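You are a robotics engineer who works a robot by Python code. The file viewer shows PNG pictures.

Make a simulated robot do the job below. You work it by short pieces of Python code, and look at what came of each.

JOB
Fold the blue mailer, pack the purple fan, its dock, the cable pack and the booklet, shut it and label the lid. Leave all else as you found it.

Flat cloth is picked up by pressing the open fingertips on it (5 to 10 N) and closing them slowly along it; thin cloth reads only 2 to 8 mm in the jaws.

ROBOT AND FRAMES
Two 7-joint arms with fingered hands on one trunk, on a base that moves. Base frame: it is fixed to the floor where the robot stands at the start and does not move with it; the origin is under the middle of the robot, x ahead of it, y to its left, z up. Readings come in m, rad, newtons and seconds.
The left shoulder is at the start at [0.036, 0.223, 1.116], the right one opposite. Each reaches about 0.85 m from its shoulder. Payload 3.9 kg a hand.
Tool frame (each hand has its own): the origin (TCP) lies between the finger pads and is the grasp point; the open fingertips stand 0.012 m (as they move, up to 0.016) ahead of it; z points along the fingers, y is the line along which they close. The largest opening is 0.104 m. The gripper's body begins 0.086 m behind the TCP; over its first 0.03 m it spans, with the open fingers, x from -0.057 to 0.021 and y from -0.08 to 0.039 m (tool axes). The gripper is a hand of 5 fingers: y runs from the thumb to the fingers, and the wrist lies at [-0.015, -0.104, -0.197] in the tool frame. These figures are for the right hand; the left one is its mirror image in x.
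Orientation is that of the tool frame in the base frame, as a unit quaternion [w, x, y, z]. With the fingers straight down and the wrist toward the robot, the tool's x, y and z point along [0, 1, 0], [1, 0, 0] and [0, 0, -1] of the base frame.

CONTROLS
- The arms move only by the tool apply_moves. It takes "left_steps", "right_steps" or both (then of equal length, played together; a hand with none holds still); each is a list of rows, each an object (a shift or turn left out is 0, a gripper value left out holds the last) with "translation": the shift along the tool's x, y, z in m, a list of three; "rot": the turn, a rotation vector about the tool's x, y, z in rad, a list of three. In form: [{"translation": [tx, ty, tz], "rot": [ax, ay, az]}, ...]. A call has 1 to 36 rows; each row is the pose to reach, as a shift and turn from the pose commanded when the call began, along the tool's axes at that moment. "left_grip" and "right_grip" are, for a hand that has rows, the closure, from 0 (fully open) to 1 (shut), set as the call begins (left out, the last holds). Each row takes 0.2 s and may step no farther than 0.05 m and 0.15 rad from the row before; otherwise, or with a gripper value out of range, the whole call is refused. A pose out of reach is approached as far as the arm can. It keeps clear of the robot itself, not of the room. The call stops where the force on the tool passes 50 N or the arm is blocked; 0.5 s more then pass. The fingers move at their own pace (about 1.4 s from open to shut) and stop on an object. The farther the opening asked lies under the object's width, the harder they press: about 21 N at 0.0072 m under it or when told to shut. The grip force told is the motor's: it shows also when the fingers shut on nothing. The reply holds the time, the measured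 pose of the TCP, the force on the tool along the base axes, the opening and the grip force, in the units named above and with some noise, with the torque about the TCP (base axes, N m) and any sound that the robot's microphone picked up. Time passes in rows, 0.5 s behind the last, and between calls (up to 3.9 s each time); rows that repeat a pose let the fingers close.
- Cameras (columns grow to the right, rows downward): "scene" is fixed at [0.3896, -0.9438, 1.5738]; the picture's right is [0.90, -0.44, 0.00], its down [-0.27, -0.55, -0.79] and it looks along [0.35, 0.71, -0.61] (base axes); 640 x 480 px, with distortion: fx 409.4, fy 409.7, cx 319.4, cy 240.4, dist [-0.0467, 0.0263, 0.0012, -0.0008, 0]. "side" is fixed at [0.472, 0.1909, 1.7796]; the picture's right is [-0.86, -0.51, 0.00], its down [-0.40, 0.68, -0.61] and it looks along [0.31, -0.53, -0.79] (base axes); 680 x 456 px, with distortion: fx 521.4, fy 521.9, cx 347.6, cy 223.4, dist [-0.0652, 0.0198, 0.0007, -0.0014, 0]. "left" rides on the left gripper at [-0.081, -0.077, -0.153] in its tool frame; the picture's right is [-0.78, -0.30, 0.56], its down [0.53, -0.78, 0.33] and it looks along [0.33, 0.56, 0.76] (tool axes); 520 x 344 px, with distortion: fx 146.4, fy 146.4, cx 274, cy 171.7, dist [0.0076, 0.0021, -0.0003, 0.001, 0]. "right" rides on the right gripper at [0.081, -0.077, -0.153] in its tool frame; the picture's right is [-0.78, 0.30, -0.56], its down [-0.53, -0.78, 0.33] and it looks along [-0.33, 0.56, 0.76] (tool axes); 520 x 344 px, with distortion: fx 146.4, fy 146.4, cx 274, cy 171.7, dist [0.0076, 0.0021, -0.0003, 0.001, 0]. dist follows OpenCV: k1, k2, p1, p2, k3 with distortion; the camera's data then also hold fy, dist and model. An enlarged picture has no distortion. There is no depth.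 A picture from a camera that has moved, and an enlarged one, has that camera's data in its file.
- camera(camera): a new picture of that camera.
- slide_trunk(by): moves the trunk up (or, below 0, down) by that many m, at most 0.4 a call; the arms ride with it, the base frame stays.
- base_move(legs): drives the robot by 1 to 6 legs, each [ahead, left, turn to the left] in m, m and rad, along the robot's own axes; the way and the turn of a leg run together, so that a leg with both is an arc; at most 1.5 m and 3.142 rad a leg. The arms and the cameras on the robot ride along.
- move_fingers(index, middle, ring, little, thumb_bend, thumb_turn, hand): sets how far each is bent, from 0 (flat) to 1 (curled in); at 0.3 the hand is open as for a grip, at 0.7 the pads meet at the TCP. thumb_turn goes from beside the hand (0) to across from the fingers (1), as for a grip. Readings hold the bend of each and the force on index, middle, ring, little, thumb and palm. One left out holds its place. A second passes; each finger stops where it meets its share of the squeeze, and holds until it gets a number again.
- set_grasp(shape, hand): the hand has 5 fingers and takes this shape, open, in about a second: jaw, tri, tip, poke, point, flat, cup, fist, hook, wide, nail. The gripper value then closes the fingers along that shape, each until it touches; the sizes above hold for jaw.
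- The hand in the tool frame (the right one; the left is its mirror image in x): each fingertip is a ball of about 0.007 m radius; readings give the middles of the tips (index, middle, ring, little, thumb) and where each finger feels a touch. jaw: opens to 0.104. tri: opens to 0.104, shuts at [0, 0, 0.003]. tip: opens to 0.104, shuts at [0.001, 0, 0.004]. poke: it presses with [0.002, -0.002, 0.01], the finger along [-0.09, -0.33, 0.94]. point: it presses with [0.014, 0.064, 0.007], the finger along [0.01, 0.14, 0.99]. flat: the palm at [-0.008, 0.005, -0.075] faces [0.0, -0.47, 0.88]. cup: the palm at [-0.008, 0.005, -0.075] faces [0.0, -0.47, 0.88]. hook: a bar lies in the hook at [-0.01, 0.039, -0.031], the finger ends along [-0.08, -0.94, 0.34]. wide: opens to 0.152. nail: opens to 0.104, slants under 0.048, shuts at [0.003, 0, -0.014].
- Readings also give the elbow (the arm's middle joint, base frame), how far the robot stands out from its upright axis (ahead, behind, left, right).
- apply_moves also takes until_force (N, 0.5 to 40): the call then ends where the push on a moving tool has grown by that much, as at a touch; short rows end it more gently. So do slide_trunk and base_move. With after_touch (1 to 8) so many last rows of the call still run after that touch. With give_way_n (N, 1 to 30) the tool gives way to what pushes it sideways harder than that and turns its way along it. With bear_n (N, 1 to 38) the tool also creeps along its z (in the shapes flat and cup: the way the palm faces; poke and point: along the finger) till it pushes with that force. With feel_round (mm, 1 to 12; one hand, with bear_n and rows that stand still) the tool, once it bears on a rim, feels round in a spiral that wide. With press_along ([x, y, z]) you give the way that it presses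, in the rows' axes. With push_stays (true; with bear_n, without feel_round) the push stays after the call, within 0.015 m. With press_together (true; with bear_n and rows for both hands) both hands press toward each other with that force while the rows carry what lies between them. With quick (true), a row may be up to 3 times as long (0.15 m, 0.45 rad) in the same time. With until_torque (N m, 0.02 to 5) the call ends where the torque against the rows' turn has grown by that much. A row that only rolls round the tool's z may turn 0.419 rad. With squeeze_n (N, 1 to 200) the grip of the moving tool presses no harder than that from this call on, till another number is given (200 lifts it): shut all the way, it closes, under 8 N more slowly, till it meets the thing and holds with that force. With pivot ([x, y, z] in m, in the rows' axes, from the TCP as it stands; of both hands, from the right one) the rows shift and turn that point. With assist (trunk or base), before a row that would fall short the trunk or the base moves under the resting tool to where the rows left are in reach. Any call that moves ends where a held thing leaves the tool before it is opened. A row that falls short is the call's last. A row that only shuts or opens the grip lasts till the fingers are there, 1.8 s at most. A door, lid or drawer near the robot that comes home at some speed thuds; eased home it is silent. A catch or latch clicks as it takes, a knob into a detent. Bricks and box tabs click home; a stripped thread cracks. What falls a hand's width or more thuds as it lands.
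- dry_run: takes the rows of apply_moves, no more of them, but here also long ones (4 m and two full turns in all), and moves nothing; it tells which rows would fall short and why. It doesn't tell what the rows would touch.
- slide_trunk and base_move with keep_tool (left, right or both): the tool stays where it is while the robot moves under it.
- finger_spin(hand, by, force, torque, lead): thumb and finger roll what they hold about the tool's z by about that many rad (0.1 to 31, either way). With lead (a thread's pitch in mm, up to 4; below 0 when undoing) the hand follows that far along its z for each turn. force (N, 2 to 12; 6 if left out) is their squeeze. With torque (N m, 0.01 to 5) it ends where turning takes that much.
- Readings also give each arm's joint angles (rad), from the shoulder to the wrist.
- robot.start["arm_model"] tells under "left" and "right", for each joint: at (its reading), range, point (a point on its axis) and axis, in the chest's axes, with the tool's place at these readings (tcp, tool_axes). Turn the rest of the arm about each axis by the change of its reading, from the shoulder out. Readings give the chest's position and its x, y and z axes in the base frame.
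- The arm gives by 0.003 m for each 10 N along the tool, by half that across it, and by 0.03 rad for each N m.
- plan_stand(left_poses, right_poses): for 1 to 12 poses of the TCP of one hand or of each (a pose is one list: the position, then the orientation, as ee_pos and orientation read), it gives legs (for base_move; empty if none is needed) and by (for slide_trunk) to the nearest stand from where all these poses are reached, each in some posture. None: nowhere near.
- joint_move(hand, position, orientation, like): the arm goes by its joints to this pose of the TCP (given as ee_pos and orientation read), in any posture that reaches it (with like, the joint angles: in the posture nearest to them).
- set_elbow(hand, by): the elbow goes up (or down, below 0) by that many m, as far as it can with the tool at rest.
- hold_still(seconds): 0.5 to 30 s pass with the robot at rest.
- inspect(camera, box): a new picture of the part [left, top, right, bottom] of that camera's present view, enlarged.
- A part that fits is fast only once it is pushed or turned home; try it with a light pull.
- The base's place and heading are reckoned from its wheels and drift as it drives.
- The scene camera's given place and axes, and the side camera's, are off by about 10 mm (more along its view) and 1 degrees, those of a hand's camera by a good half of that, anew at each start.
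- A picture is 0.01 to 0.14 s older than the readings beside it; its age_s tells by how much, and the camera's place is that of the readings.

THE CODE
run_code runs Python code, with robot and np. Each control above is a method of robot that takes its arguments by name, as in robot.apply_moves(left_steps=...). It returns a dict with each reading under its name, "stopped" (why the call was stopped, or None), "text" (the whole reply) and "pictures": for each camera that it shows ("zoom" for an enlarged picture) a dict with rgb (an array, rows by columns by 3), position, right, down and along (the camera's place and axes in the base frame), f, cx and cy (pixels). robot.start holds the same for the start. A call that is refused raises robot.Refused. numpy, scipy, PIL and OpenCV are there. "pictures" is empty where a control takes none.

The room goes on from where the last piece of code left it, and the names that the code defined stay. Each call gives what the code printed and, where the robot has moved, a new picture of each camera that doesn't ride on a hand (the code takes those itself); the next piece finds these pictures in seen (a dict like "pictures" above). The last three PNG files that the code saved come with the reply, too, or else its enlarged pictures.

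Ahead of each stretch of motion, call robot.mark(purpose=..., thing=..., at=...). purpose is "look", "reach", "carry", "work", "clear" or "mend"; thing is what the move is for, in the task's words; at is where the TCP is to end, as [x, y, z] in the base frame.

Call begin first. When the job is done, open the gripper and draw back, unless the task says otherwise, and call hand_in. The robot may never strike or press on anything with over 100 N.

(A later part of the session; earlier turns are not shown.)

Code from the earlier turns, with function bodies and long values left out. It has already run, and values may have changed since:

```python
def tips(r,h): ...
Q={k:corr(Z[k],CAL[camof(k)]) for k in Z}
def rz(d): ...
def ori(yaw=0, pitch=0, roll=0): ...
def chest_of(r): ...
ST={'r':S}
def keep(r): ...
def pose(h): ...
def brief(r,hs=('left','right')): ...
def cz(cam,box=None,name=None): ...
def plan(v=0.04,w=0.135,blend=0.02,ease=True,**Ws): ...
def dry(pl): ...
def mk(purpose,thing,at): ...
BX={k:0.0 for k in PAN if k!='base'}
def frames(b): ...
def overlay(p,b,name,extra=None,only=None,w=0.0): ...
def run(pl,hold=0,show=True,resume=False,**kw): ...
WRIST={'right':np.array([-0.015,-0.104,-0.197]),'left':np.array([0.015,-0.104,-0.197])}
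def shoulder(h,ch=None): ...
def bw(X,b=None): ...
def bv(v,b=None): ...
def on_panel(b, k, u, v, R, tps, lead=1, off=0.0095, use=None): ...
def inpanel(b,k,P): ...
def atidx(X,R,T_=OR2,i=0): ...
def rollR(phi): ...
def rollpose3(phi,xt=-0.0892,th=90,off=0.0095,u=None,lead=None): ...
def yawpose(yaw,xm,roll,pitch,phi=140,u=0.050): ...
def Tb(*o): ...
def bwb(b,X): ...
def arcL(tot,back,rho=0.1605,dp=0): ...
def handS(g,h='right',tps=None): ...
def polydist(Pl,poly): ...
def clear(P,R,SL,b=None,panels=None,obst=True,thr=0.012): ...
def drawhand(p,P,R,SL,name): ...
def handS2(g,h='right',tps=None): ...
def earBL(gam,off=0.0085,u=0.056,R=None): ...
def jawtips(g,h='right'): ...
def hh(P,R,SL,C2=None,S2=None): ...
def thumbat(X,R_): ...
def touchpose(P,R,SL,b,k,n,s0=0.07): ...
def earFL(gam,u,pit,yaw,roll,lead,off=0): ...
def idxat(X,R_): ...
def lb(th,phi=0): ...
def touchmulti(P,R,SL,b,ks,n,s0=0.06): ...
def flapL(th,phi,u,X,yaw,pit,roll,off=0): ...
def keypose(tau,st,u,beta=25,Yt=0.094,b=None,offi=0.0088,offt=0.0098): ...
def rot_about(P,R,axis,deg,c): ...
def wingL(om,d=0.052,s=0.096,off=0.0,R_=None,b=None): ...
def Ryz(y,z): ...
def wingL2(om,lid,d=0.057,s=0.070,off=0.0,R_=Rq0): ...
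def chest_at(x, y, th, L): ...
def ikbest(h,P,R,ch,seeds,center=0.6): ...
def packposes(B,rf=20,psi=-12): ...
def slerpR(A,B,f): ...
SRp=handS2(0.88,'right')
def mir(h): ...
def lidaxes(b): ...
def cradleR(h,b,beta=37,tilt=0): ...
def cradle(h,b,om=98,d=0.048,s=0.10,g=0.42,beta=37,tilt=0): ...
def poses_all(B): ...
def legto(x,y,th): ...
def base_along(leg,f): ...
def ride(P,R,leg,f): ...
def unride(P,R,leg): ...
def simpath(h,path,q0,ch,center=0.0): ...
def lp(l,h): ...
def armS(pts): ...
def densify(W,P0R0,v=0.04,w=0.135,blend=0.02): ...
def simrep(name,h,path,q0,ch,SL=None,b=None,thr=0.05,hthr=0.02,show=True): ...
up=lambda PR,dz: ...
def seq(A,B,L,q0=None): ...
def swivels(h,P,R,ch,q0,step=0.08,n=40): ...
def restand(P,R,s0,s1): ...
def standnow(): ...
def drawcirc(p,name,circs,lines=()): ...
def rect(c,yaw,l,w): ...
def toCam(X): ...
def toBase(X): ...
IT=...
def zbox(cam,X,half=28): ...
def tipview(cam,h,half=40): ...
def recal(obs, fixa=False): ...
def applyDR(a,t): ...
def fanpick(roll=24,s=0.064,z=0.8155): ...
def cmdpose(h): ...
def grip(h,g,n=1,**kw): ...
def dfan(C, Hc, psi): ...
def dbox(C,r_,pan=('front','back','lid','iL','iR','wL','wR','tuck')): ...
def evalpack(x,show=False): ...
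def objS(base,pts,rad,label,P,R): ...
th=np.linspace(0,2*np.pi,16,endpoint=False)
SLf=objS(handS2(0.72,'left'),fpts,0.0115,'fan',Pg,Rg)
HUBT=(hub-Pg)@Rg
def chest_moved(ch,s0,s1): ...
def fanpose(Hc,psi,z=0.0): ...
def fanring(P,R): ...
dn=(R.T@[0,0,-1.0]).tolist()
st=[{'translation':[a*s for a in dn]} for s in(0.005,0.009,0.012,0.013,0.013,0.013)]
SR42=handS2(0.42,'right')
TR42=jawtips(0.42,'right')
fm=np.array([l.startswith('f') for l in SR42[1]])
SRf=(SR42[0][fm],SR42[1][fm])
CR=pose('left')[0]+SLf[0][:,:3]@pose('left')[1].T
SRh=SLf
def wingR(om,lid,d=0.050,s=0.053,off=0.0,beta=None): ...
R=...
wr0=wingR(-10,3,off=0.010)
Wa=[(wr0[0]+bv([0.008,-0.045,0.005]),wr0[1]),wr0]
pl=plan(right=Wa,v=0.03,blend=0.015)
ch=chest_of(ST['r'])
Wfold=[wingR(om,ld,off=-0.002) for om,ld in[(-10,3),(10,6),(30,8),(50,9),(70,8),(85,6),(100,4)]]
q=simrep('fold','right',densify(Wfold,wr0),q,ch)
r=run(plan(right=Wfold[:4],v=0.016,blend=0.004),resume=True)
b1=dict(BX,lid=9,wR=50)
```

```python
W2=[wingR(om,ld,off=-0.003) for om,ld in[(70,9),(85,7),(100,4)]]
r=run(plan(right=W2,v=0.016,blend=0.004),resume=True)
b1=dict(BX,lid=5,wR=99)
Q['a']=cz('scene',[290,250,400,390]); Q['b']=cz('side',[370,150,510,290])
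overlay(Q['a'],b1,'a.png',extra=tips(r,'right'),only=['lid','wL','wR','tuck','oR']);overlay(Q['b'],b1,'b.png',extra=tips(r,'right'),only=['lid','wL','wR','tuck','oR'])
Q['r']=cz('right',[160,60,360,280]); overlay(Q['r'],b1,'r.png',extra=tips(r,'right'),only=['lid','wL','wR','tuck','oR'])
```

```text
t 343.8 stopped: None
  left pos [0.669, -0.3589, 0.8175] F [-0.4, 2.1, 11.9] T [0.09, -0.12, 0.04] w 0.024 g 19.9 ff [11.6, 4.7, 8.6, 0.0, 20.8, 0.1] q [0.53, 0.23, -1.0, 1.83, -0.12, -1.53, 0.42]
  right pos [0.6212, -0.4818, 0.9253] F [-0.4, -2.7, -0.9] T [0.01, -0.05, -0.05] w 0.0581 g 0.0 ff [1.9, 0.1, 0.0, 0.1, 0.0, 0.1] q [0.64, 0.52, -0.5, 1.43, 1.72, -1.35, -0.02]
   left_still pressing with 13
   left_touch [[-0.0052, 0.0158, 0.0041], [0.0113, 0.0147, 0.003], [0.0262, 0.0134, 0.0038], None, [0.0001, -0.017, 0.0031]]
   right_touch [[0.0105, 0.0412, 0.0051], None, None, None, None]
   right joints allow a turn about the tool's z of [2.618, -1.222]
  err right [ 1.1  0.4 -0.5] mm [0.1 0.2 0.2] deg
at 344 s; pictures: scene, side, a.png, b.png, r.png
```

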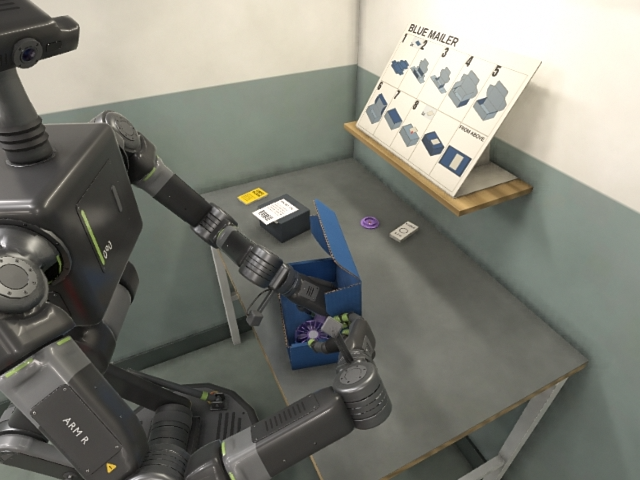

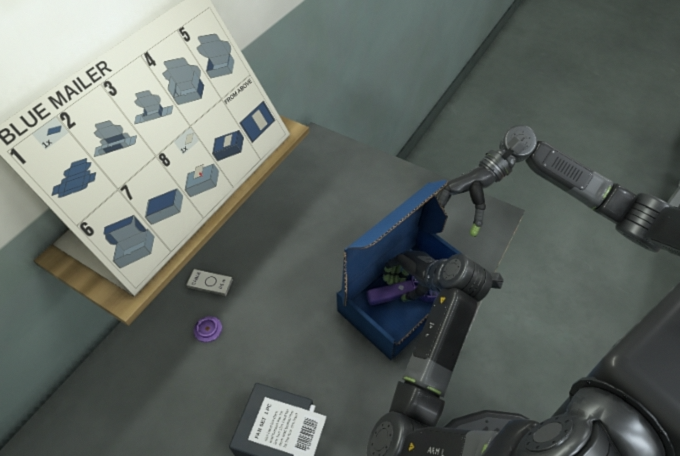

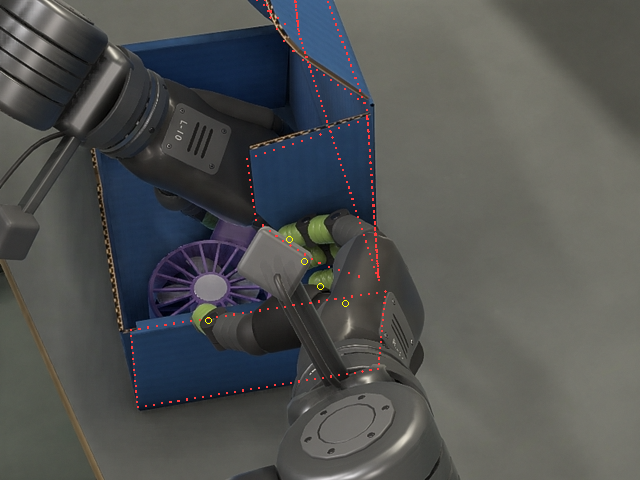

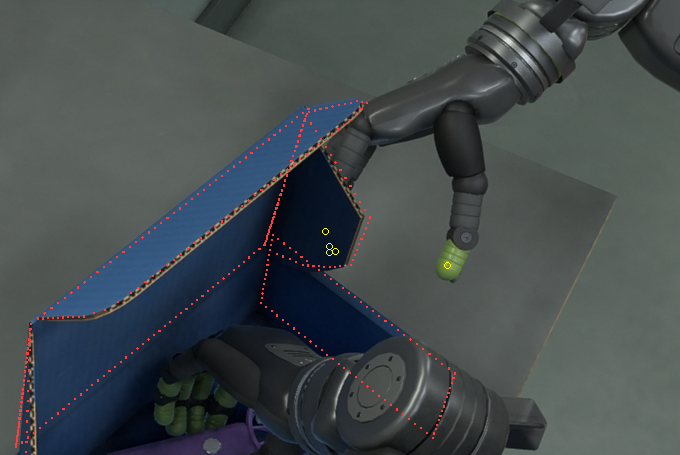

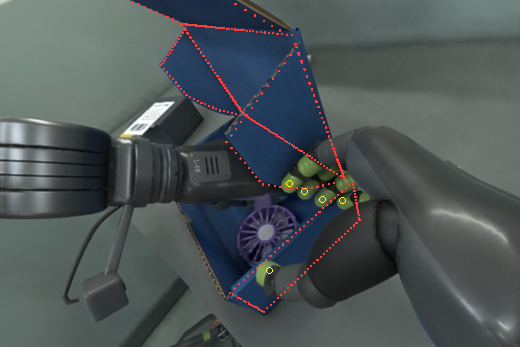

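```python
PR,RR=pose('right')
Wo=[(PR+bv([-0.002,-0.05,0.0]),RR),(PR+bv([0.0,-0.085,0.008]),RR),(bw([0.01,-0.265,0.16]),rz(22)@Ryz([1,0,0],[0,1,-0.45]))]
mk('clear','right lid wing of the mailer',Wo[-1][0])
r=run(plan(right=Wo,v=0.03,blend=0.015),resume=True)
b1=dict(BX,lid=4,wR=48)
Q['a']=cz('scene',[262,190,392,380]); Q['b']=cz('side',[325,160,500,370])
overlay(Q['a'],b1,'a.png',only=['lid','wL','wR','tuck','oR']);overlay(Q['b'],b1,'b.png',only=['lid','wL','wR','tuck','oL'])
```

```text
t 346.1 stopped: None
  left pos [0.669, -0.359, 0.8175] F [-0.6, 2.0, 10.2] T [0.07, -0.14, 0.05] w 0.024 g 19.9 ff [11.7, 4.8, 8.8, 0.1, 20.7, 0.1] q [0.53, 0.23, -1.0, 1.83, -0.12, -1.53, 0.42]
  right pos [0.6035, -0.6069, 0.962] F [-0.2, 0.0, -0.7] T [-0.01, 0.01, -0.03] w 0.0606 g 0.1 ff [0.0, 0.0, 0.1, 0.0, 0.0, 0.1] q [0.59, 0.68, -0.28, 1.29, 1.92, -1.41, -0.02]
   left_still pressing with 13
   left_touch [[-0.0055, 0.0165, 0.0038], [0.0112, 0.0148, 0.003], [0.0263, 0.0134, 0.0033], None, [-0.0001, -0.0173, 0.0031]]
   right joints allow a turn about the tool's z of [2.269, -1.047]
  err right [1.2 0.8 0.2] mm [-0.2 -0.1  0.1] deg
at 346 s; pictures: scene, side, a.png, b.png
```

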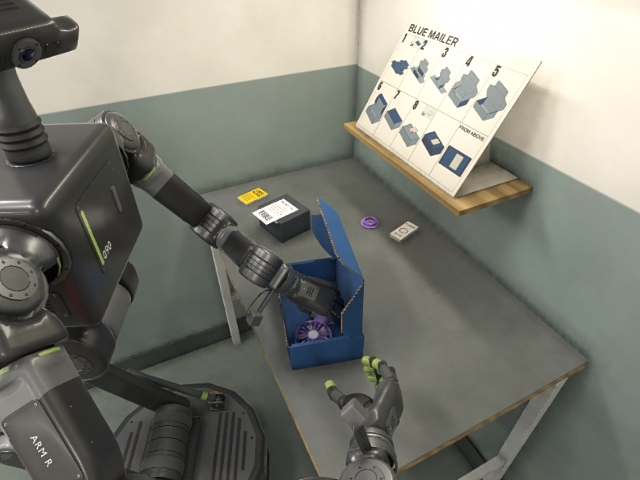

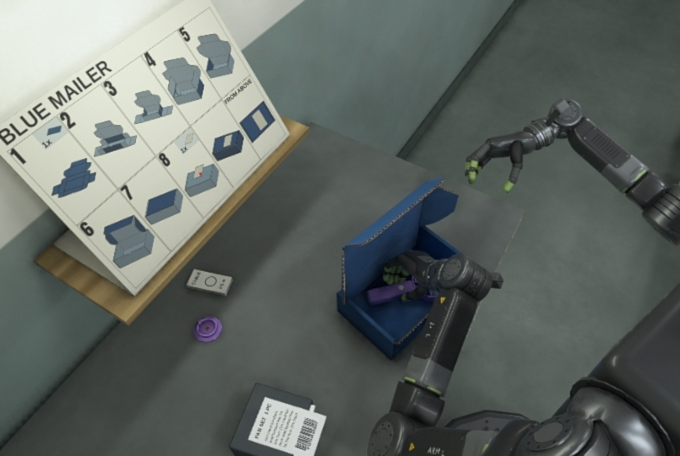

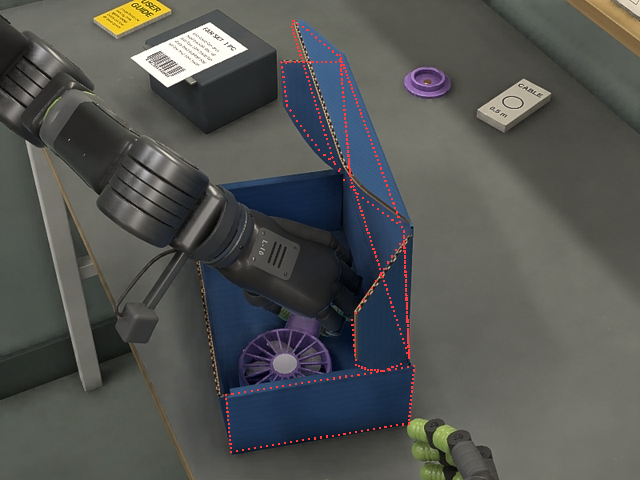

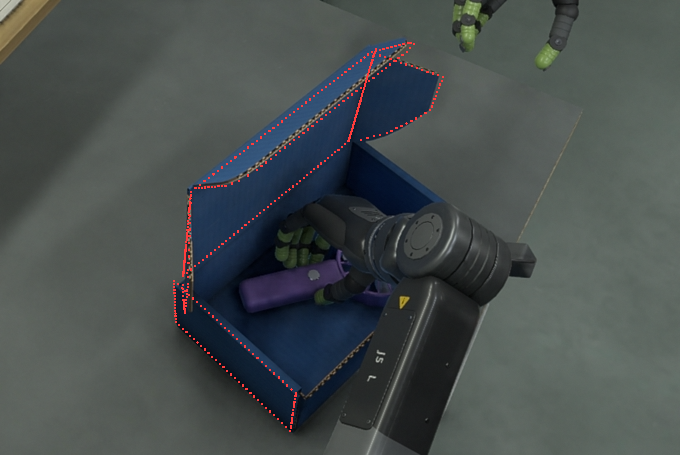

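```python
BX.update(lid=3,wR=49,tuck=36);y0=BX['yaw']
PL,RL=pose('left');FANH=((PL+RL@HUBT-bw([0,0,0]))@rz(y0));print('fan hub in box',FANH.round(4))
dk=toBase(IT['dock']);print(dk)
def dockpick(yaw=-35,roll=3,z=0.8155):
    R=ori(yaw,0,roll);P=dk-R@[0.003,0,0.004];P[2]=z;return P,R
dp=dockpick();SL5=handS2(0.5,'left')
def viaL(X=-0.06,Y=0.16,z=0.115,yaw=-45,pit=-14,roll=0): return (bw([X,Y,z]),ori(y0+yaw,pit,roll))
Wd=[(PL+[0,0,0.04]+bv([-0.003,0,0]),RL),(PL+[0,0,0.088]+bv([-0.025,0.02,0]),ori(y0-35,-4,16)),viaL(-0.062,0.11,0.112,-42,-12,5),viaL(-0.058,0.19,0.112,-42,-14,0),(bw([0.03,0.28,0.105]),ori(y0-35,-6,0)),(np.array([0.90,-0.07,0.86]),ori(-38,0,2)),up(dp,0.028)]
pl=plan(left=Wd,v=0.04,blend=0.025)
q=simrep('toDock','left',pl['left'],ST['r']['left_joint angles'],ch,SL5,BX,thr=0.06,hthr=0.03)
print([round(float(np.linalg.norm(p_+R_@WRIST['left']-shoulder('left'))),2) for p_,R_ in pl['left']])
dry({'left':pl['left']+[dp]})
```

```text
fan hub in box [-0.0211 -0.062   0.0103]
[ 0.9698 -0.0661  0.8061]
  toDock 17 err 0.000 margin 0.15 j6 wd 0.31-0.58 q [ 0.8  0.5 -0.2  0.9  0.7 -1.1 -0.5] el [0.59 0.04 1.01] {'base': ('f0', 19), 'front': ('thumb', 27), 'back': ('f3', 11), 'lid': ('f3', 10), 'table': ('f0', 23), 'oL': ('f0', 16), 'sL': ('f1', 15), 'iL': ('f1', 15), 'eFL': ('f0', 20), 'wL': ('f3', 2), 'shelf': ('wj', 6), 'board': ('wj', 39)}
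[0.41, 0.39, 0.36, 0.34, 0.32, 0.31, 0.32, 0.33, 0.35, 0.38, 0.41, 0.44, 0.47, 0.5, 0.54, 0.57, 0.58]
18 rows: every row is in reach
left fingertips at the last pose, as now bent (base frame): [[0.98, -0.083, 0.81], [0.989, -0.07, 0.811], [0.996, -0.054, 0.816], [1.004, -0.042, 0.828], [0.949, -0.055, 0.811]]
at 346 s; pictures: scene, side
```

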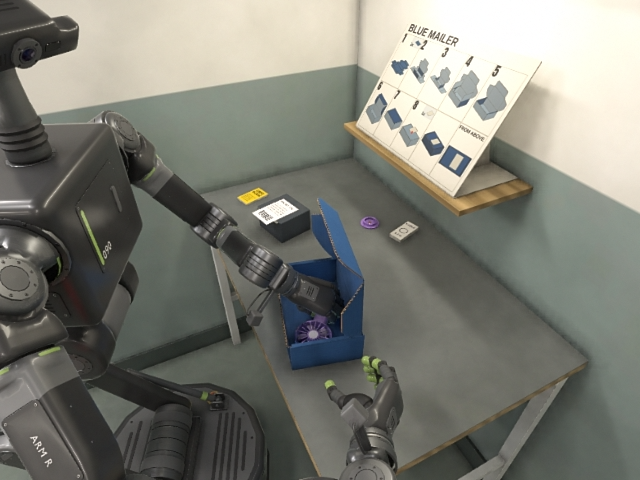

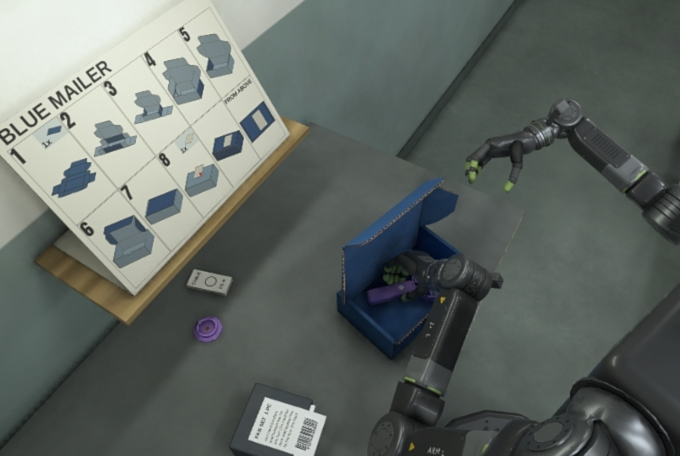

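```python
def dockpick(yaw=-8,roll=3,pit=2,z=0.8155):
    R=ori(yaw,pit,roll);P=dk-R@[0.003,0,0.004];P[2]=z;return P,R
dp=dockpick()
for X,yw,pit in((-0.072,-42,-14),(-0.07,-30,-14),(-0.07,-20,-12),(-0.072,-55,-14)):
    Wd=[(PL+[0,0,0.04]+bv([-0.003,0,0]),RL),(PL+[0,0,0.088]+bv([-0.027,0.02,0]),ori(y0-33,-3,16)),viaL(X,0.11,0.117,yw,pit,4),viaL(X,0.215,0.117,yw,pit,0),(bw([0.03,0.29,0.105]),ori(y0-20,-6,0)),(np.array([0.89,-0.075,0.86]),ori(-14,0,2)),up(dp,0.024)]
    pl=plan(left=Wd,v=0.04,blend=0.025)
    q=simrep('toDock','left',pl['left'],ST['r']['left_joint angles'],ch,SL5,BX,thr=0.06,hthr=0.03)
```

```text
toDock 18 err 0.000 margin 0.08 j6 wd 0.30-0.56 q [ 0.7  0.5 -0.2  1.1  0.3 -1.1  0.1] el [0.57 0.03 0.99] {'base': ('f0', 18), 'front': ('thumb', 27), 'back': ('f3', 11), 'lid': ('f3', 10), 'table': ('f0', 22), 'eFL': ('f0', 21), 'oL': ('f0', 17), 'sL': ('f0', 17), 'iL': ('f0', 19), 'wL': ('palm', 17), 'label': ('fore', 59), 'shelf': ('wj', 33)}
  toDock 18 err 0.000 margin 0.02 j6 wd 0.30-0.56 q [ 0.7  0.4 -0.1  1.1  0.3 -1.1  0.1] el [0.57 0.02 0.99] {'base': ('f0', 18), 'front': ('thumb', 27), 'back': ('f3', 11), 'lid': ('f3', 10), 'table': ('f0', 22), 'eFL': ('f0', 22), 'wL': ('f3', 14), 'oL': ('f0', 18), 'sL': ('f0', 18), 'iL': ('f1', 19), 'label': ('fore', 58), 'shelf': ('wj', 33)}
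  toDock 18 err 0.000 margin 0.00 j6 wd 0.29-0.56 q [ 0.7  0.5 -0.2  1.1  0.3 -1.1  0.1] el [0.57 0.03 0.99] {'base': ('f0', 18), 'front': ('thumb', 27), 'back': ('f3', 11), 'lid': ('f3', 10), 'table': ('f0', 22), 'eFL': ('f1', 23), 'wL': ('f3', 22), 'oL': ('f1', 20), 'sL': ('f1', 19), 'iL': ('f1', 19), 'label': ('fore', 59), 'shelf': ('wj', 33)}
  toDock 19 err 0.000 margin 0.15 j6 wd 0.31-0.56 q [ 0.7  0.5 -0.2  1.1  0.3 -1.1  0.2] el [0.57 0.03 0.99] {'base': ('f0', 19), 'front': ('thumb', 27), 'back': ('f3', 11), 'lid': ('f3', 10), 'table': ('f0', 23), 'sL': ('f0', 17), 'iL': ('f0', 17), 'eFL': ('f0', 21), 'wL': ('f3', 17), 'oL': ('f0', 18), 'shelf': ('wj', 33)}
at 346 s; pictures: none, as the robot has not moved
```

```python
X,yw,pit=-0.074,-52,-10
Wd=[(PL+[0,0,0.04]+bv([-0.003,0,0]),RL),(PL+[0,0,0.09]+bv([-0.027,0.02,0]),ori(y0-35,-3,16)),viaL(X,0.11,0.119,yw,pit,4),viaL(X,0.215,0.119,yw,pit,0),(bw([0.03,0.29,0.105]),ori(y0-25,-3,0)),(np.array([0.89,-0.075,0.86]),ori(-14,0,2)),up(dp,0.024)]
pl=plan(left=Wd,v=0.036,blend=0.025)
q=simrep('toDock','left',pl['left'],ST['r']['left_joint angles'],ch,SL5,BX,thr=0.06,hthr=0.03)
print(cmdpose('left')[0].round(4),PL)
mk('clear','purple fan',PL+[0,0,0.09])
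r=run({'left':[(PL+[0,0,0.0015],RL)]*2+[(PL+[0,0,0.003],RL)]},left_grip=0.5,show=False);brief(r,('left',))
assert not r['stopped'] and r['left_gripper_width']>0.045
mk('reach','dock of the fan',dp[0])
r=run(pl,resume=True);print(r['left_elbow'])
Q['l']=cz('left',[200,110,400,280]);drawcirc(Q['l'],'l.png',[(dk*[1,1,0]+[0,0,0.812],0.0218),(dk*[1,1,0]+[0,0,0.804],0.029)])
Q['t1'],im=tipview('scene','left',30);im.save('a.png')
Q['b']=cz('side',[325,160,500,370]);overlay(Q['b'],BX,'b.png',only=['lid','wL','wR','tuck','oL','front'])
```

```text
toDock 20 err 0.000 margin 0.20 j6 wd 0.30-0.56 q [ 0.7  0.5 -0.2  1.1  0.3 -1.1  0.2] el [0.57 0.03 0.99] {'base': ('f0', 17), 'front': ('thumb', 26), 'back': ('f3', 11), 'lid': ('f3', 10), 'table': ('f0', 21), 'eFL': ('f0', 26), 'oL': ('f0', 22), 'sL': ('f0', 22), 'iL': ('f1', 23), 'wL': ('f3', 23), 'shelf': ('wj', 33)}
[ 0.6683 -0.3568  0.811 ] [ 0.669  -0.359   0.8175]
t 347.2 stopped: None
  left pos [0.6696, -0.3594, 0.8208] F [0.6, -0.3, 0.7] T [0.0, 0.0, 0.0] w 0.047 g 0.0 ff [0.1, 0.1, 0.0, 0.0, 0.0, 0.1] q [0.54, 0.23, -0.99, 1.83, -0.1, -1.55, 0.41]
   left joints allow a turn about the tool's z of [3.665, -1.222]
t 352.6 stopped: None
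  left pos [0.9677, -0.071, 0.8409] F [0.0, 0.1, 0.3] T [0.02, -0.03, -0.01] w 0.0515 g 0.1 ff [0.1, 0.0, 0.1, 0.0, 0.1, 0.0] q [0.72, 0.52, -0.26, 1.13, 0.38, -1.1, 0.23]
  right pos [0.6049, -0.6071, 0.9613] F [-0.3, 0.5, 0.2] T [-0.02, -0.02, 0.01] w 0.0606 g 0.0 ff [0.0, 0.1, 0.1, 0.0, 0.1, 0.0] q [0.59, 0.68, -0.28, 1.3, 1.92, -1.4, -0.02]
   left joints allow a turn about the tool's z of [1.047, -1.396]
  err left [-1.5 -1.8  1.4] mm [ 0.1 -0.1  0.3] deg
[0.5691, 0.0445, 0.9936]
scene left [[377.0, 282.0], [360.0, 256.0], [343.0, 222.0], [339.0, 174.0], [209.0, 307.0]] mm/px 0.39
at 353 s; pictures: scene, side, l.png, a.png, b.png
```

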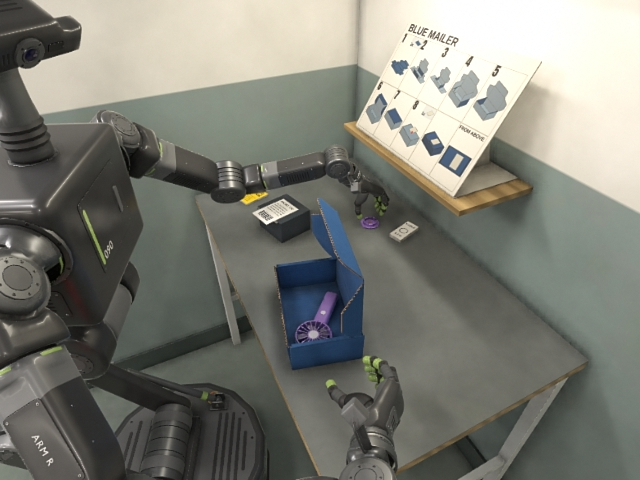

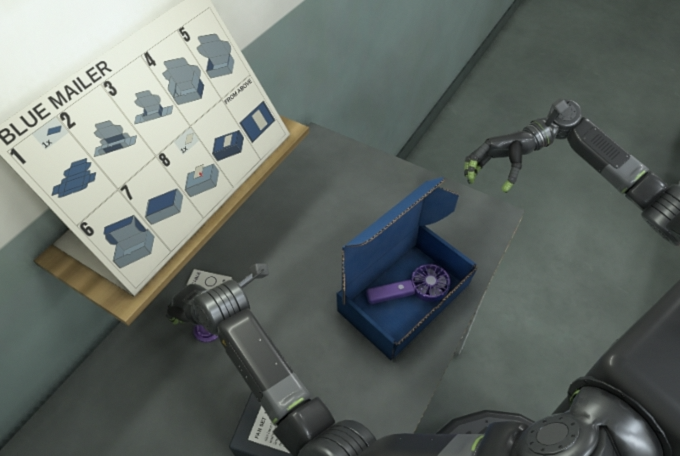

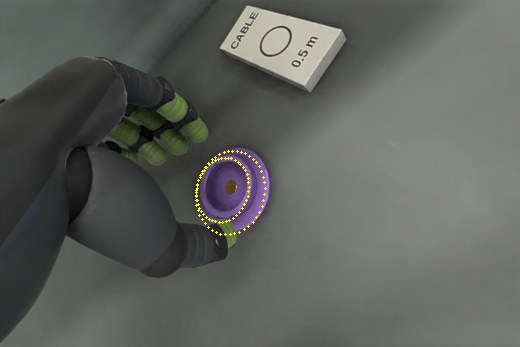

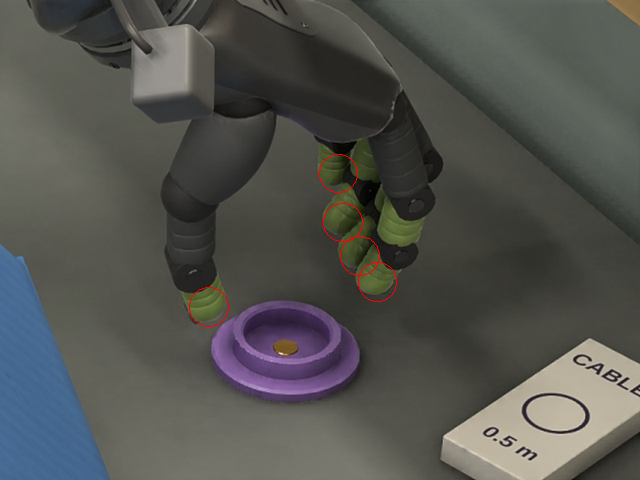

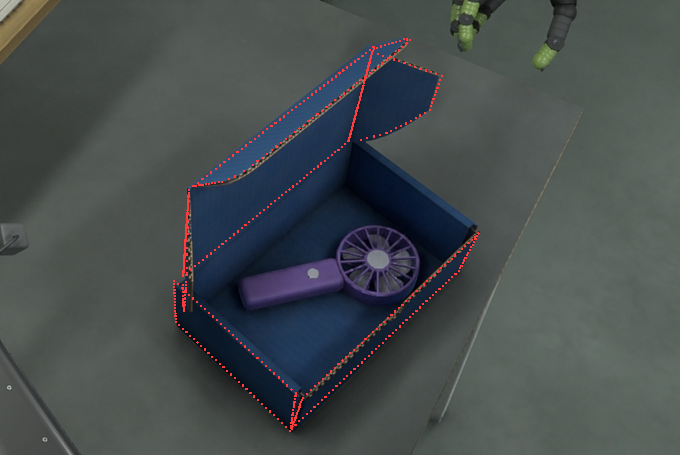

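```python
dk=dk+[0.0003,-0.0015,0];dp=dockpick(z=0.8140)
r=run(plan(left=[up(dp,0.008),dp],v=0.008,blend=0.003),until_force=2.0)
print(tips(r,'left').round(4))
Q['t1'],im=tipview('scene','left',30);im.save('a.png')
```

```text
t 354.3 stopped: None
  left pos [0.9688, -0.0706, 0.8132] F [-0.2, 0.1, -0.2] T [0.01, 0.0, -0.01] w 0.0515 g 0.0 ff [0.0, 0.1, 0.0, 0.0, 0.1, 0.0] q [0.71, 0.5, -0.27, 1.06, 0.38, -1.03, 0.21]
  right pos [0.6049, -0.6071, 0.9613] F [0.2, 0.2, -0.3] T [-0.02, 0.01, -0.05] w 0.0606 g 0.0 ff [0.0, 0.1, 0.0, 0.1, 0.1, 0.0] q [0.58, 0.68, -0.28, 1.3, 1.92, -1.4, -0.02]
   left joints allow a turn about the tool's z of [0.873, -1.222]
  err left [-0.7  0.1 -0.8] mm [ 0.1 -0.1 -0.4] deg
[[ 0.9999 -0.0819  0.8104]
 [ 1.0027 -0.0645  0.8111]
 [ 1.0052 -0.0473  0.8158]
 [ 1.0102 -0.0343  0.8293]
 [ 0.9347 -0.0651  0.8086]]
scene left [[374.0, 283.0], [357.0, 256.0], [340.0, 223.0], [337.0, 175.0], [207.0, 306.0]] mm/px 0.39
at 354 s; pictures: scene, side, a.png
```

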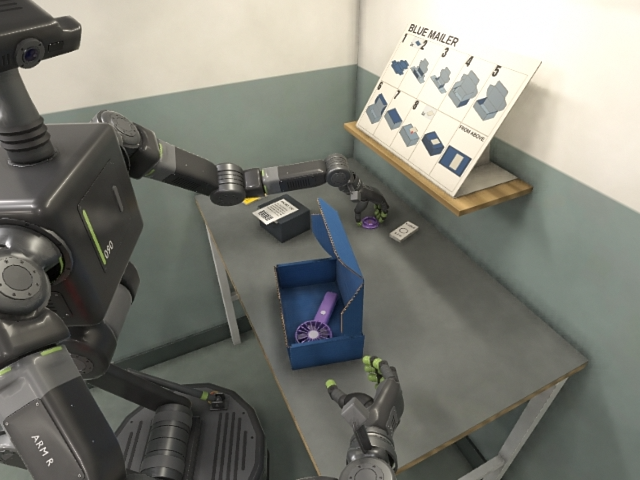

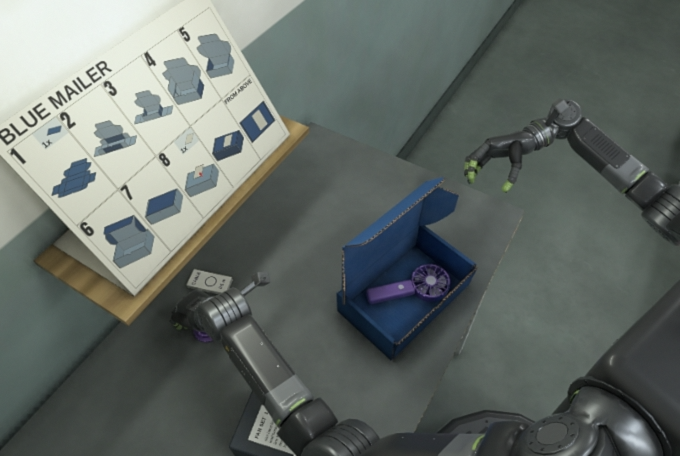

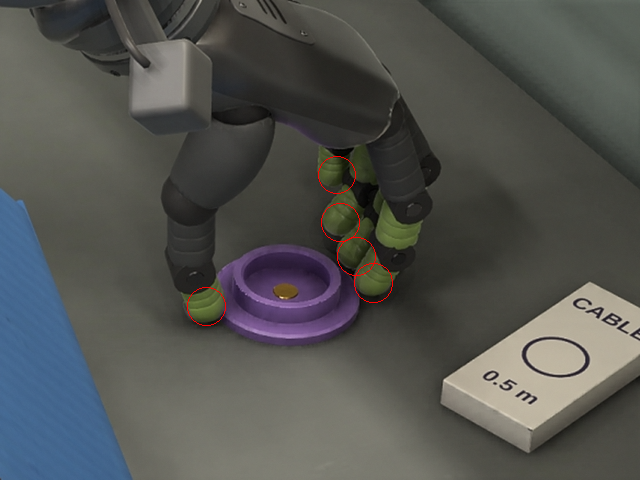

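```python
d2=dockpick(pit=-0.3,z=0.8148)
r=run({'left':[d2]*6},left_grip=1.0,squeeze_n=7,show=False);brief(r,('left',));print(tips(r,'left').round(4),r['left_fingertips'])
Q['t1'],im=tipview('scene','left',30);im.save('a.png');Q['l']=cz('left',[220,140,370,260],'l.png')
```

```text
t 356.0 stopped: None
  left pos [0.9695, -0.0716, 0.8157] F [-0.3, -0.9, 3.2] T [0.0, -0.1, 0.0] w 0.0388 g 4.5 ff [1.6, 2.7, 0.1, 0.1, 4.5, 0.0] q [0.75, 0.5, -0.28, 1.02, 0.39, -1.06, 0.2]
   left_mean force [0.01, 0.1, 1.98]
   left_touch [[-0.0028, 0.0255, 0.0096], [0.0068, 0.0274, 0.0121], None, None, [0.0009, -0.0216, 0.0039]]
   right_mean force [0.12, -0.38, -0.07]
   left joints allow a turn about the tool's z of [0.873, -1.222]
[[ 0.9924 -0.0807  0.8115]
 [ 0.9985 -0.0641  0.812 ]
 [ 0.996  -0.0472  0.8166]
 [ 0.9981 -0.0326  0.8303]
 [ 0.9423 -0.0686  0.8124]] [[-0.0061, 0.0239, 0.0039], [0.0112, 0.0277, 0.0041], [0.0278, 0.0229, 0.0003], [0.0431, 0.023, -0.0127], [-0.0009, -0.0273, 0.0033]]
scene left [[364.0, 276.0], [355.0, 249.0], [329.0, 219.0], [317.0, 170.0], [237.0, 291.0]] mm/px 0.39
at 356 s; pictures: scene, side, a.png, l.png
```

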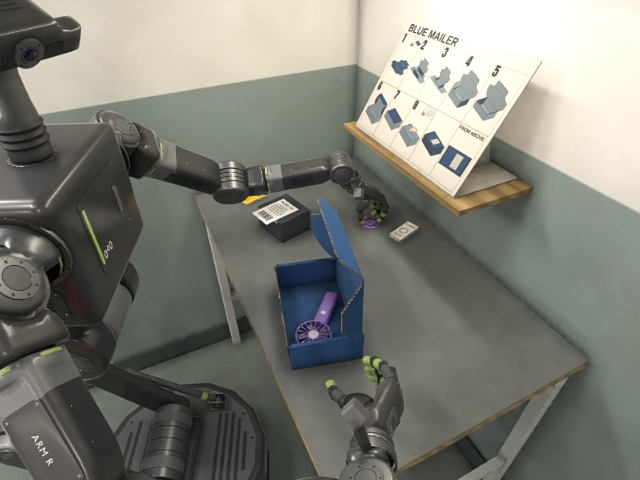

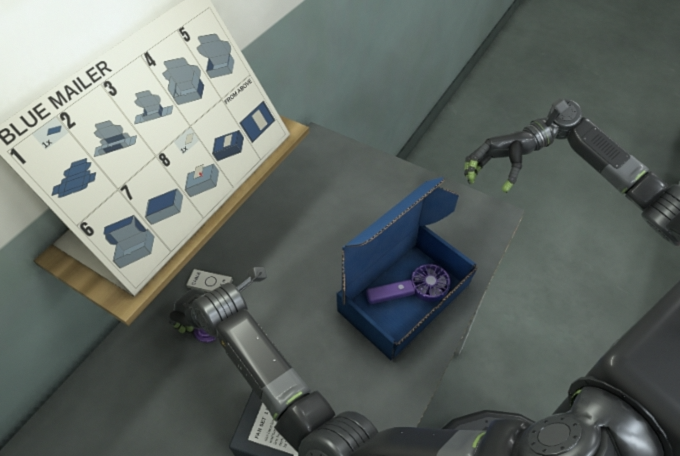

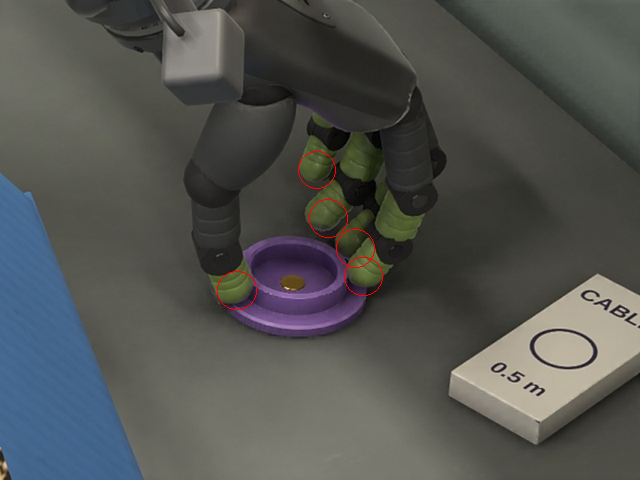

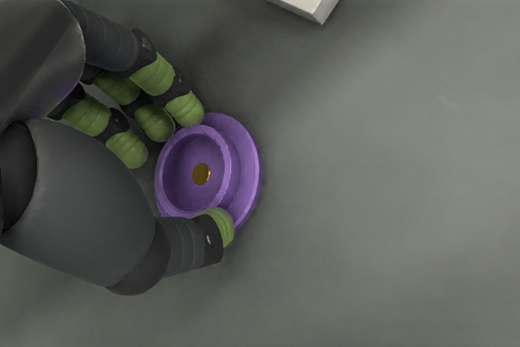

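```python
def dockpose(D=(-0.022,0.066),yaw=-28,z=0.0):
    R=rz(y0+yaw)@rz(8)@d2[1];return (bw([D[0],D[1],0.0015+z])-R@DKT,R)
P,R=pose('left');DKT=np.array([0.007,-0.0005,0.0]);DKT[2]=P[2]-0.7995
db=dockpose()
mk('carry','dock of the fan',db[0])
r=run(plan(left=[up(d2,0.012),(d2[0]+[-0.012,0,0.026],d2[1])],v=0.010,blend=0.006));print(r['left_fingertips'])
Q['t1'],im=tipview('scene','left',30);im.save('a.png');Q['l']=cz('left',[220,140,370,260],'l.png')
```

```text
t 356.9 stopped: None
  left pos [0.9567, -0.0726, 0.841] F [0.4, 0.2, 0.2] T [-0.02, -0.01, -0.03] w 0.0341 g 4.8 ff [2.5, 1.7, 0.0, 0.0, 4.8, 0.0] q [0.72, 0.52, -0.27, 1.16, 0.38, -1.17, 0.24]
  right pos [0.6048, -0.6071, 0.9613] F [-0.7, -0.1, 0.5] T [-0.01, 0.03, 0.01] w 0.0606 g 0.0 ff [0.0, 0.0, 0.1, 0.1, 0.0, 0.0] q [0.58, 0.68, -0.28, 1.3, 1.92, -1.4, -0.02]
   left_touch [[-0.0044, 0.021, 0.0054], [0.0101, 0.0201, 0.0065], None, None, [-0.0007, -0.0209, 0.0044]]
   left joints allow a turn about the tool's z of [1.047, -1.396]
  err left [-0.9 -1.9  0.2] mm [ 0.2 -0.1  0. ] deg
[[-0.0061, 0.0239, 0.0039], [0.0105, 0.0252, 0.0041], [0.0281, 0.0208, -0.0005], [0.043, 0.0229, -0.0123], [-0.0007, -0.0259, 0.0036]]
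scene left [[366.0, 281.0], [352.0, 256.0], [326.0, 222.0], [319.0, 174.0], [240.0, 295.0]] mm/px 0.39
at 357 s; pictures: scene, side, a.png, l.png
```

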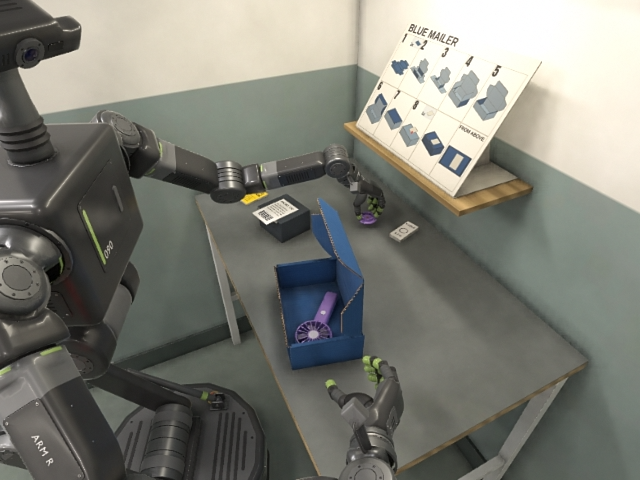

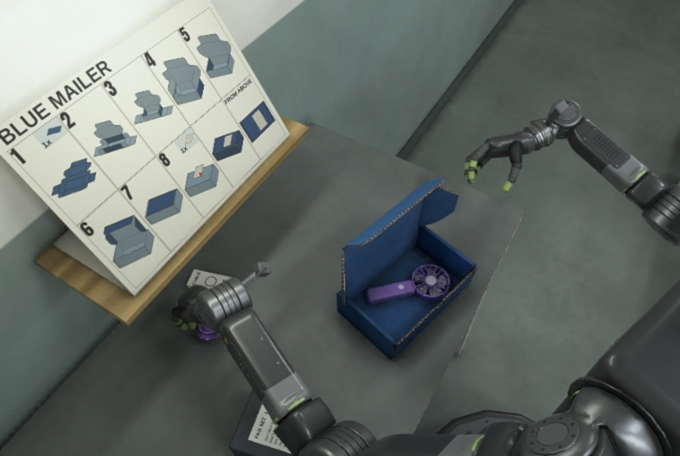

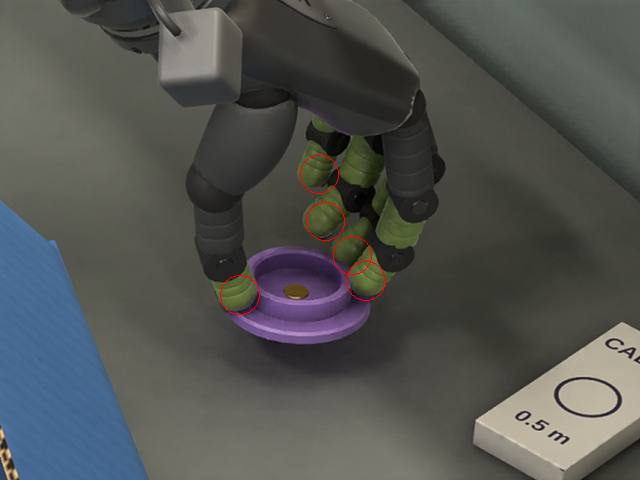

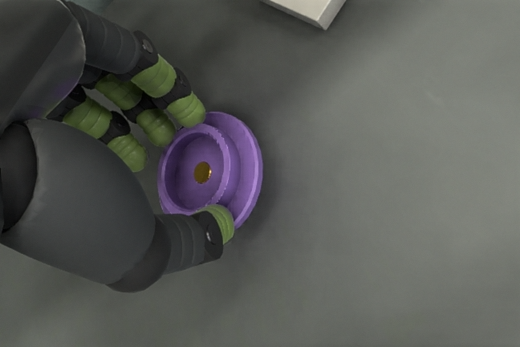

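```python
P,R=pose('left');cd=P+R@DKT
SLd=objS(handS2(0.6,'left'),[cd+[0.026*np.cos(a),0.026*np.sin(a),0.002] for a in th],0.004,'dock',P,R);SL54=handS2(0.53,'left')
def fanclear(P,R,SL):
    C=(P+SL[0][:,:3]@R.T-bw([0,0,0]))@rz(BX['yaw']);d=dfan(C,FANH[:2],-31)-SL[0][:,3];return str(SL[1][d.argmin()]),round(d.min()*1000)
for D,yw in(((-0.022,0.066),-28),((-0.02,0.07),-28),((-0.018,0.072),-35),((-0.016,0.072),-25),((-0.02,0.07),-40)):
    db=dockpose(D,yw);print(D,yw,clear(*db,SL54,BX,thr=0.02,obst=False,panels=['front','back','lid','iL','wL']),fanclear(*db,SL54),fanclear(*db,SLd),clear(*db,SLd,BX,thr=0.02,obst=False,panels=['front','iL']))
db=dockpose((-0.02,0.07),-32)
X,yw,pit=-0.074,-50,-9
Wi=[(np.array([0.88,-0.078,0.865]),ori(-16,0,2)),(bw([0.03,0.29,0.108]),ori(y0-25,-3,0)),viaL(X,0.215,0.122,yw,pit,0),viaL(X,0.125,0.124,yw+5,pit,2),(db[0]+bv([-0.016,0,0.097]),ori(y0-36,-3,3)),up(db,0.06),up(db,0.012)]
pl=plan(left=Wi,v=0.03,blend=0.02)
q=simrep('dockIn','left',pl['left'],ST['r']['left_joint angles'],ch,SLd,BX,thr=0.06,hthr=0.03)
dry(pl)
```

```text
(-0.022, 0.066) -28 [('front', 'thumb', 3)] ('f0', 6) ('f0', 7) [('front', 'thumb', 4)]
(-0.02, 0.07) -28 [('front', 'thumb', 5)] ('f0', 6) ('f0', 8) [('front', 'thumb', 6), ('iL', 'dock', 18)]
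(-0.018, 0.072) -35 [('front', 'thumb', 8), ('iL', 'thumb', 18)] ('f1', 6) ('f1', 7) [('front', 'thumb', 9), ('iL', 'dock', 16)]
(-0.016, 0.072) -25 [('front', 'thumb', 8), ('iL', 'f3', 18)] ('f0', 4) ('f0', 5) [('front', 'thumb', 9), ('iL', 'dock', 16)]
(-0.02, 0.07) -40 [('front', 'thumb', 7), ('iL', 'thumb', 16)] ('f2', 6) ('f1', 8) [('front', 'thumb', 8), ('iL', 'thumb', 17)]
  dockIn 21 err 0.000 margin 0.21 j4 wd 0.29-0.54 q [ 0.3  0.5 -0.7  2.1  0.3 -1.4  0.4] el [0.48 0.06 0.92] {'shelf': ('wj', 47), 'table': ('dock', 14), 'wL': ('f3', 21), 'oL': ('dock', 21), 'sL': ('dock', 17), 'iL': ('dock', 17), 'front': ('thumb', 10), 'eFL': ('dock', 21), 'eBL': ('dock', 27), 'base': ('dock', 10)}
21 rows: every row is in reach
left fingertips at the last pose, as now bent (base frame): [[0.666, -0.305, 0.829], [0.679, -0.293, 0.83], [0.687, -0.278, 0.834], [0.699, -0.269, 0.847], [0.636, -0.263, 0.83]]
at 357 s; pictures: scene, side
```

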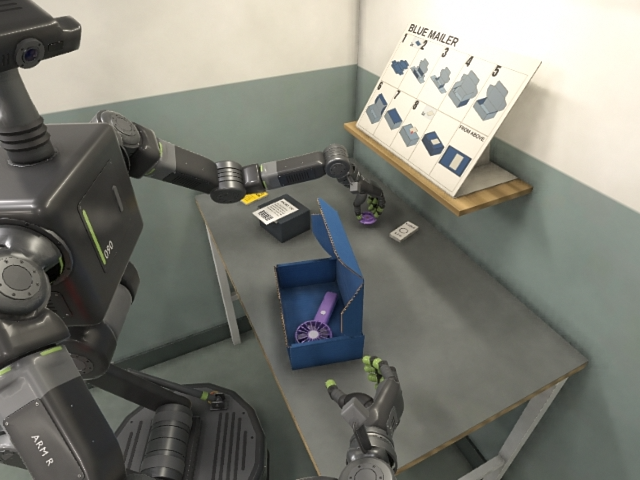

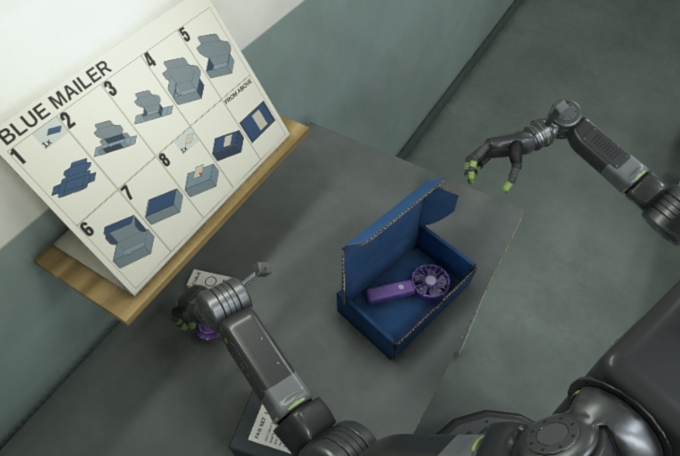

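```python
db=dockpose((-0.0175,0.073),-35)
Wi=[(np.array([0.88,-0.078,0.86]),ori(-16,0,2)),(bw([0.03,0.29,0.108]),ori(y0-25,-3,0)),viaL(X,0.215,0.122,yw,pit,0),viaL(X,0.125,0.124,yw+5,pit,2),(db[0]+bv([-0.016,0,0.097]),ori(y0-37,-3,3)),up(db,0.06),up(db,0.012)]
pl=plan(left=Wi,v=0.03,blend=0.02)
mk('carry','dock of the fan',db[0])
r=run(pl);print(r['left_elbow'],r['left_fingertips'])
Q['t1'],im=tipview('scene','left',50);im.save('a.png');Q['l']=cz('left',[200,110,400,280],'l.png');Q['b']=cz('side',[325,220,470,370],'b.png')
```

```text
t 362.0 stopped: None
  left pos [0.6537, -0.2806, 0.8331] F [0.0, -0.6, 0.1] T [0.02, -0.04, -0.01] w 0.0325 g 4.9 ff [4.1, 1.1, 0.0, 0.1, 4.8, 0.1] q [0.34, 0.49, -0.62, 2.08, 0.4, -1.39, 0.29]
  right pos [0.6045, -0.6062, 0.9615] F [-0.4, 0.1, -0.1] T [0.01, 0.01, 0.01] w 0.0606 g 0.1 ff [0.0, 0.0, 0.0, 0.0, 0.0, 0.1] q [0.58, 0.68, -0.28, 1.3, 1.92, -1.4, -0.02]
   left_touch [[-0.0042, 0.0209, 0.0062], [0.0074, 0.0216, 0.0107], None, None, [0.0006, -0.0198, 0.0037]]
   left joints allow a turn about the tool's z of [3.665, -1.396]
  err left [-2.3 -1.3  2. ] mm [-0.1  0.5 -0. ] deg
[0.4776, 0.0595, 0.9239] [[-0.006, 0.0252, 0.0049], [0.011, 0.0229, 0.0038], [0.0274, 0.0175, -0.0004], [0.0428, 0.0204, -0.0114], [-0.0002, -0.0246, 0.0029]]
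scene left [[326.0, 286.0], [336.0, 261.0], [340.0, 230.0], [357.0, 198.0], [245.0, 246.0]] mm/px 0.51
at 362 s; pictures: scene, side, a.png, l.png, b.png
```

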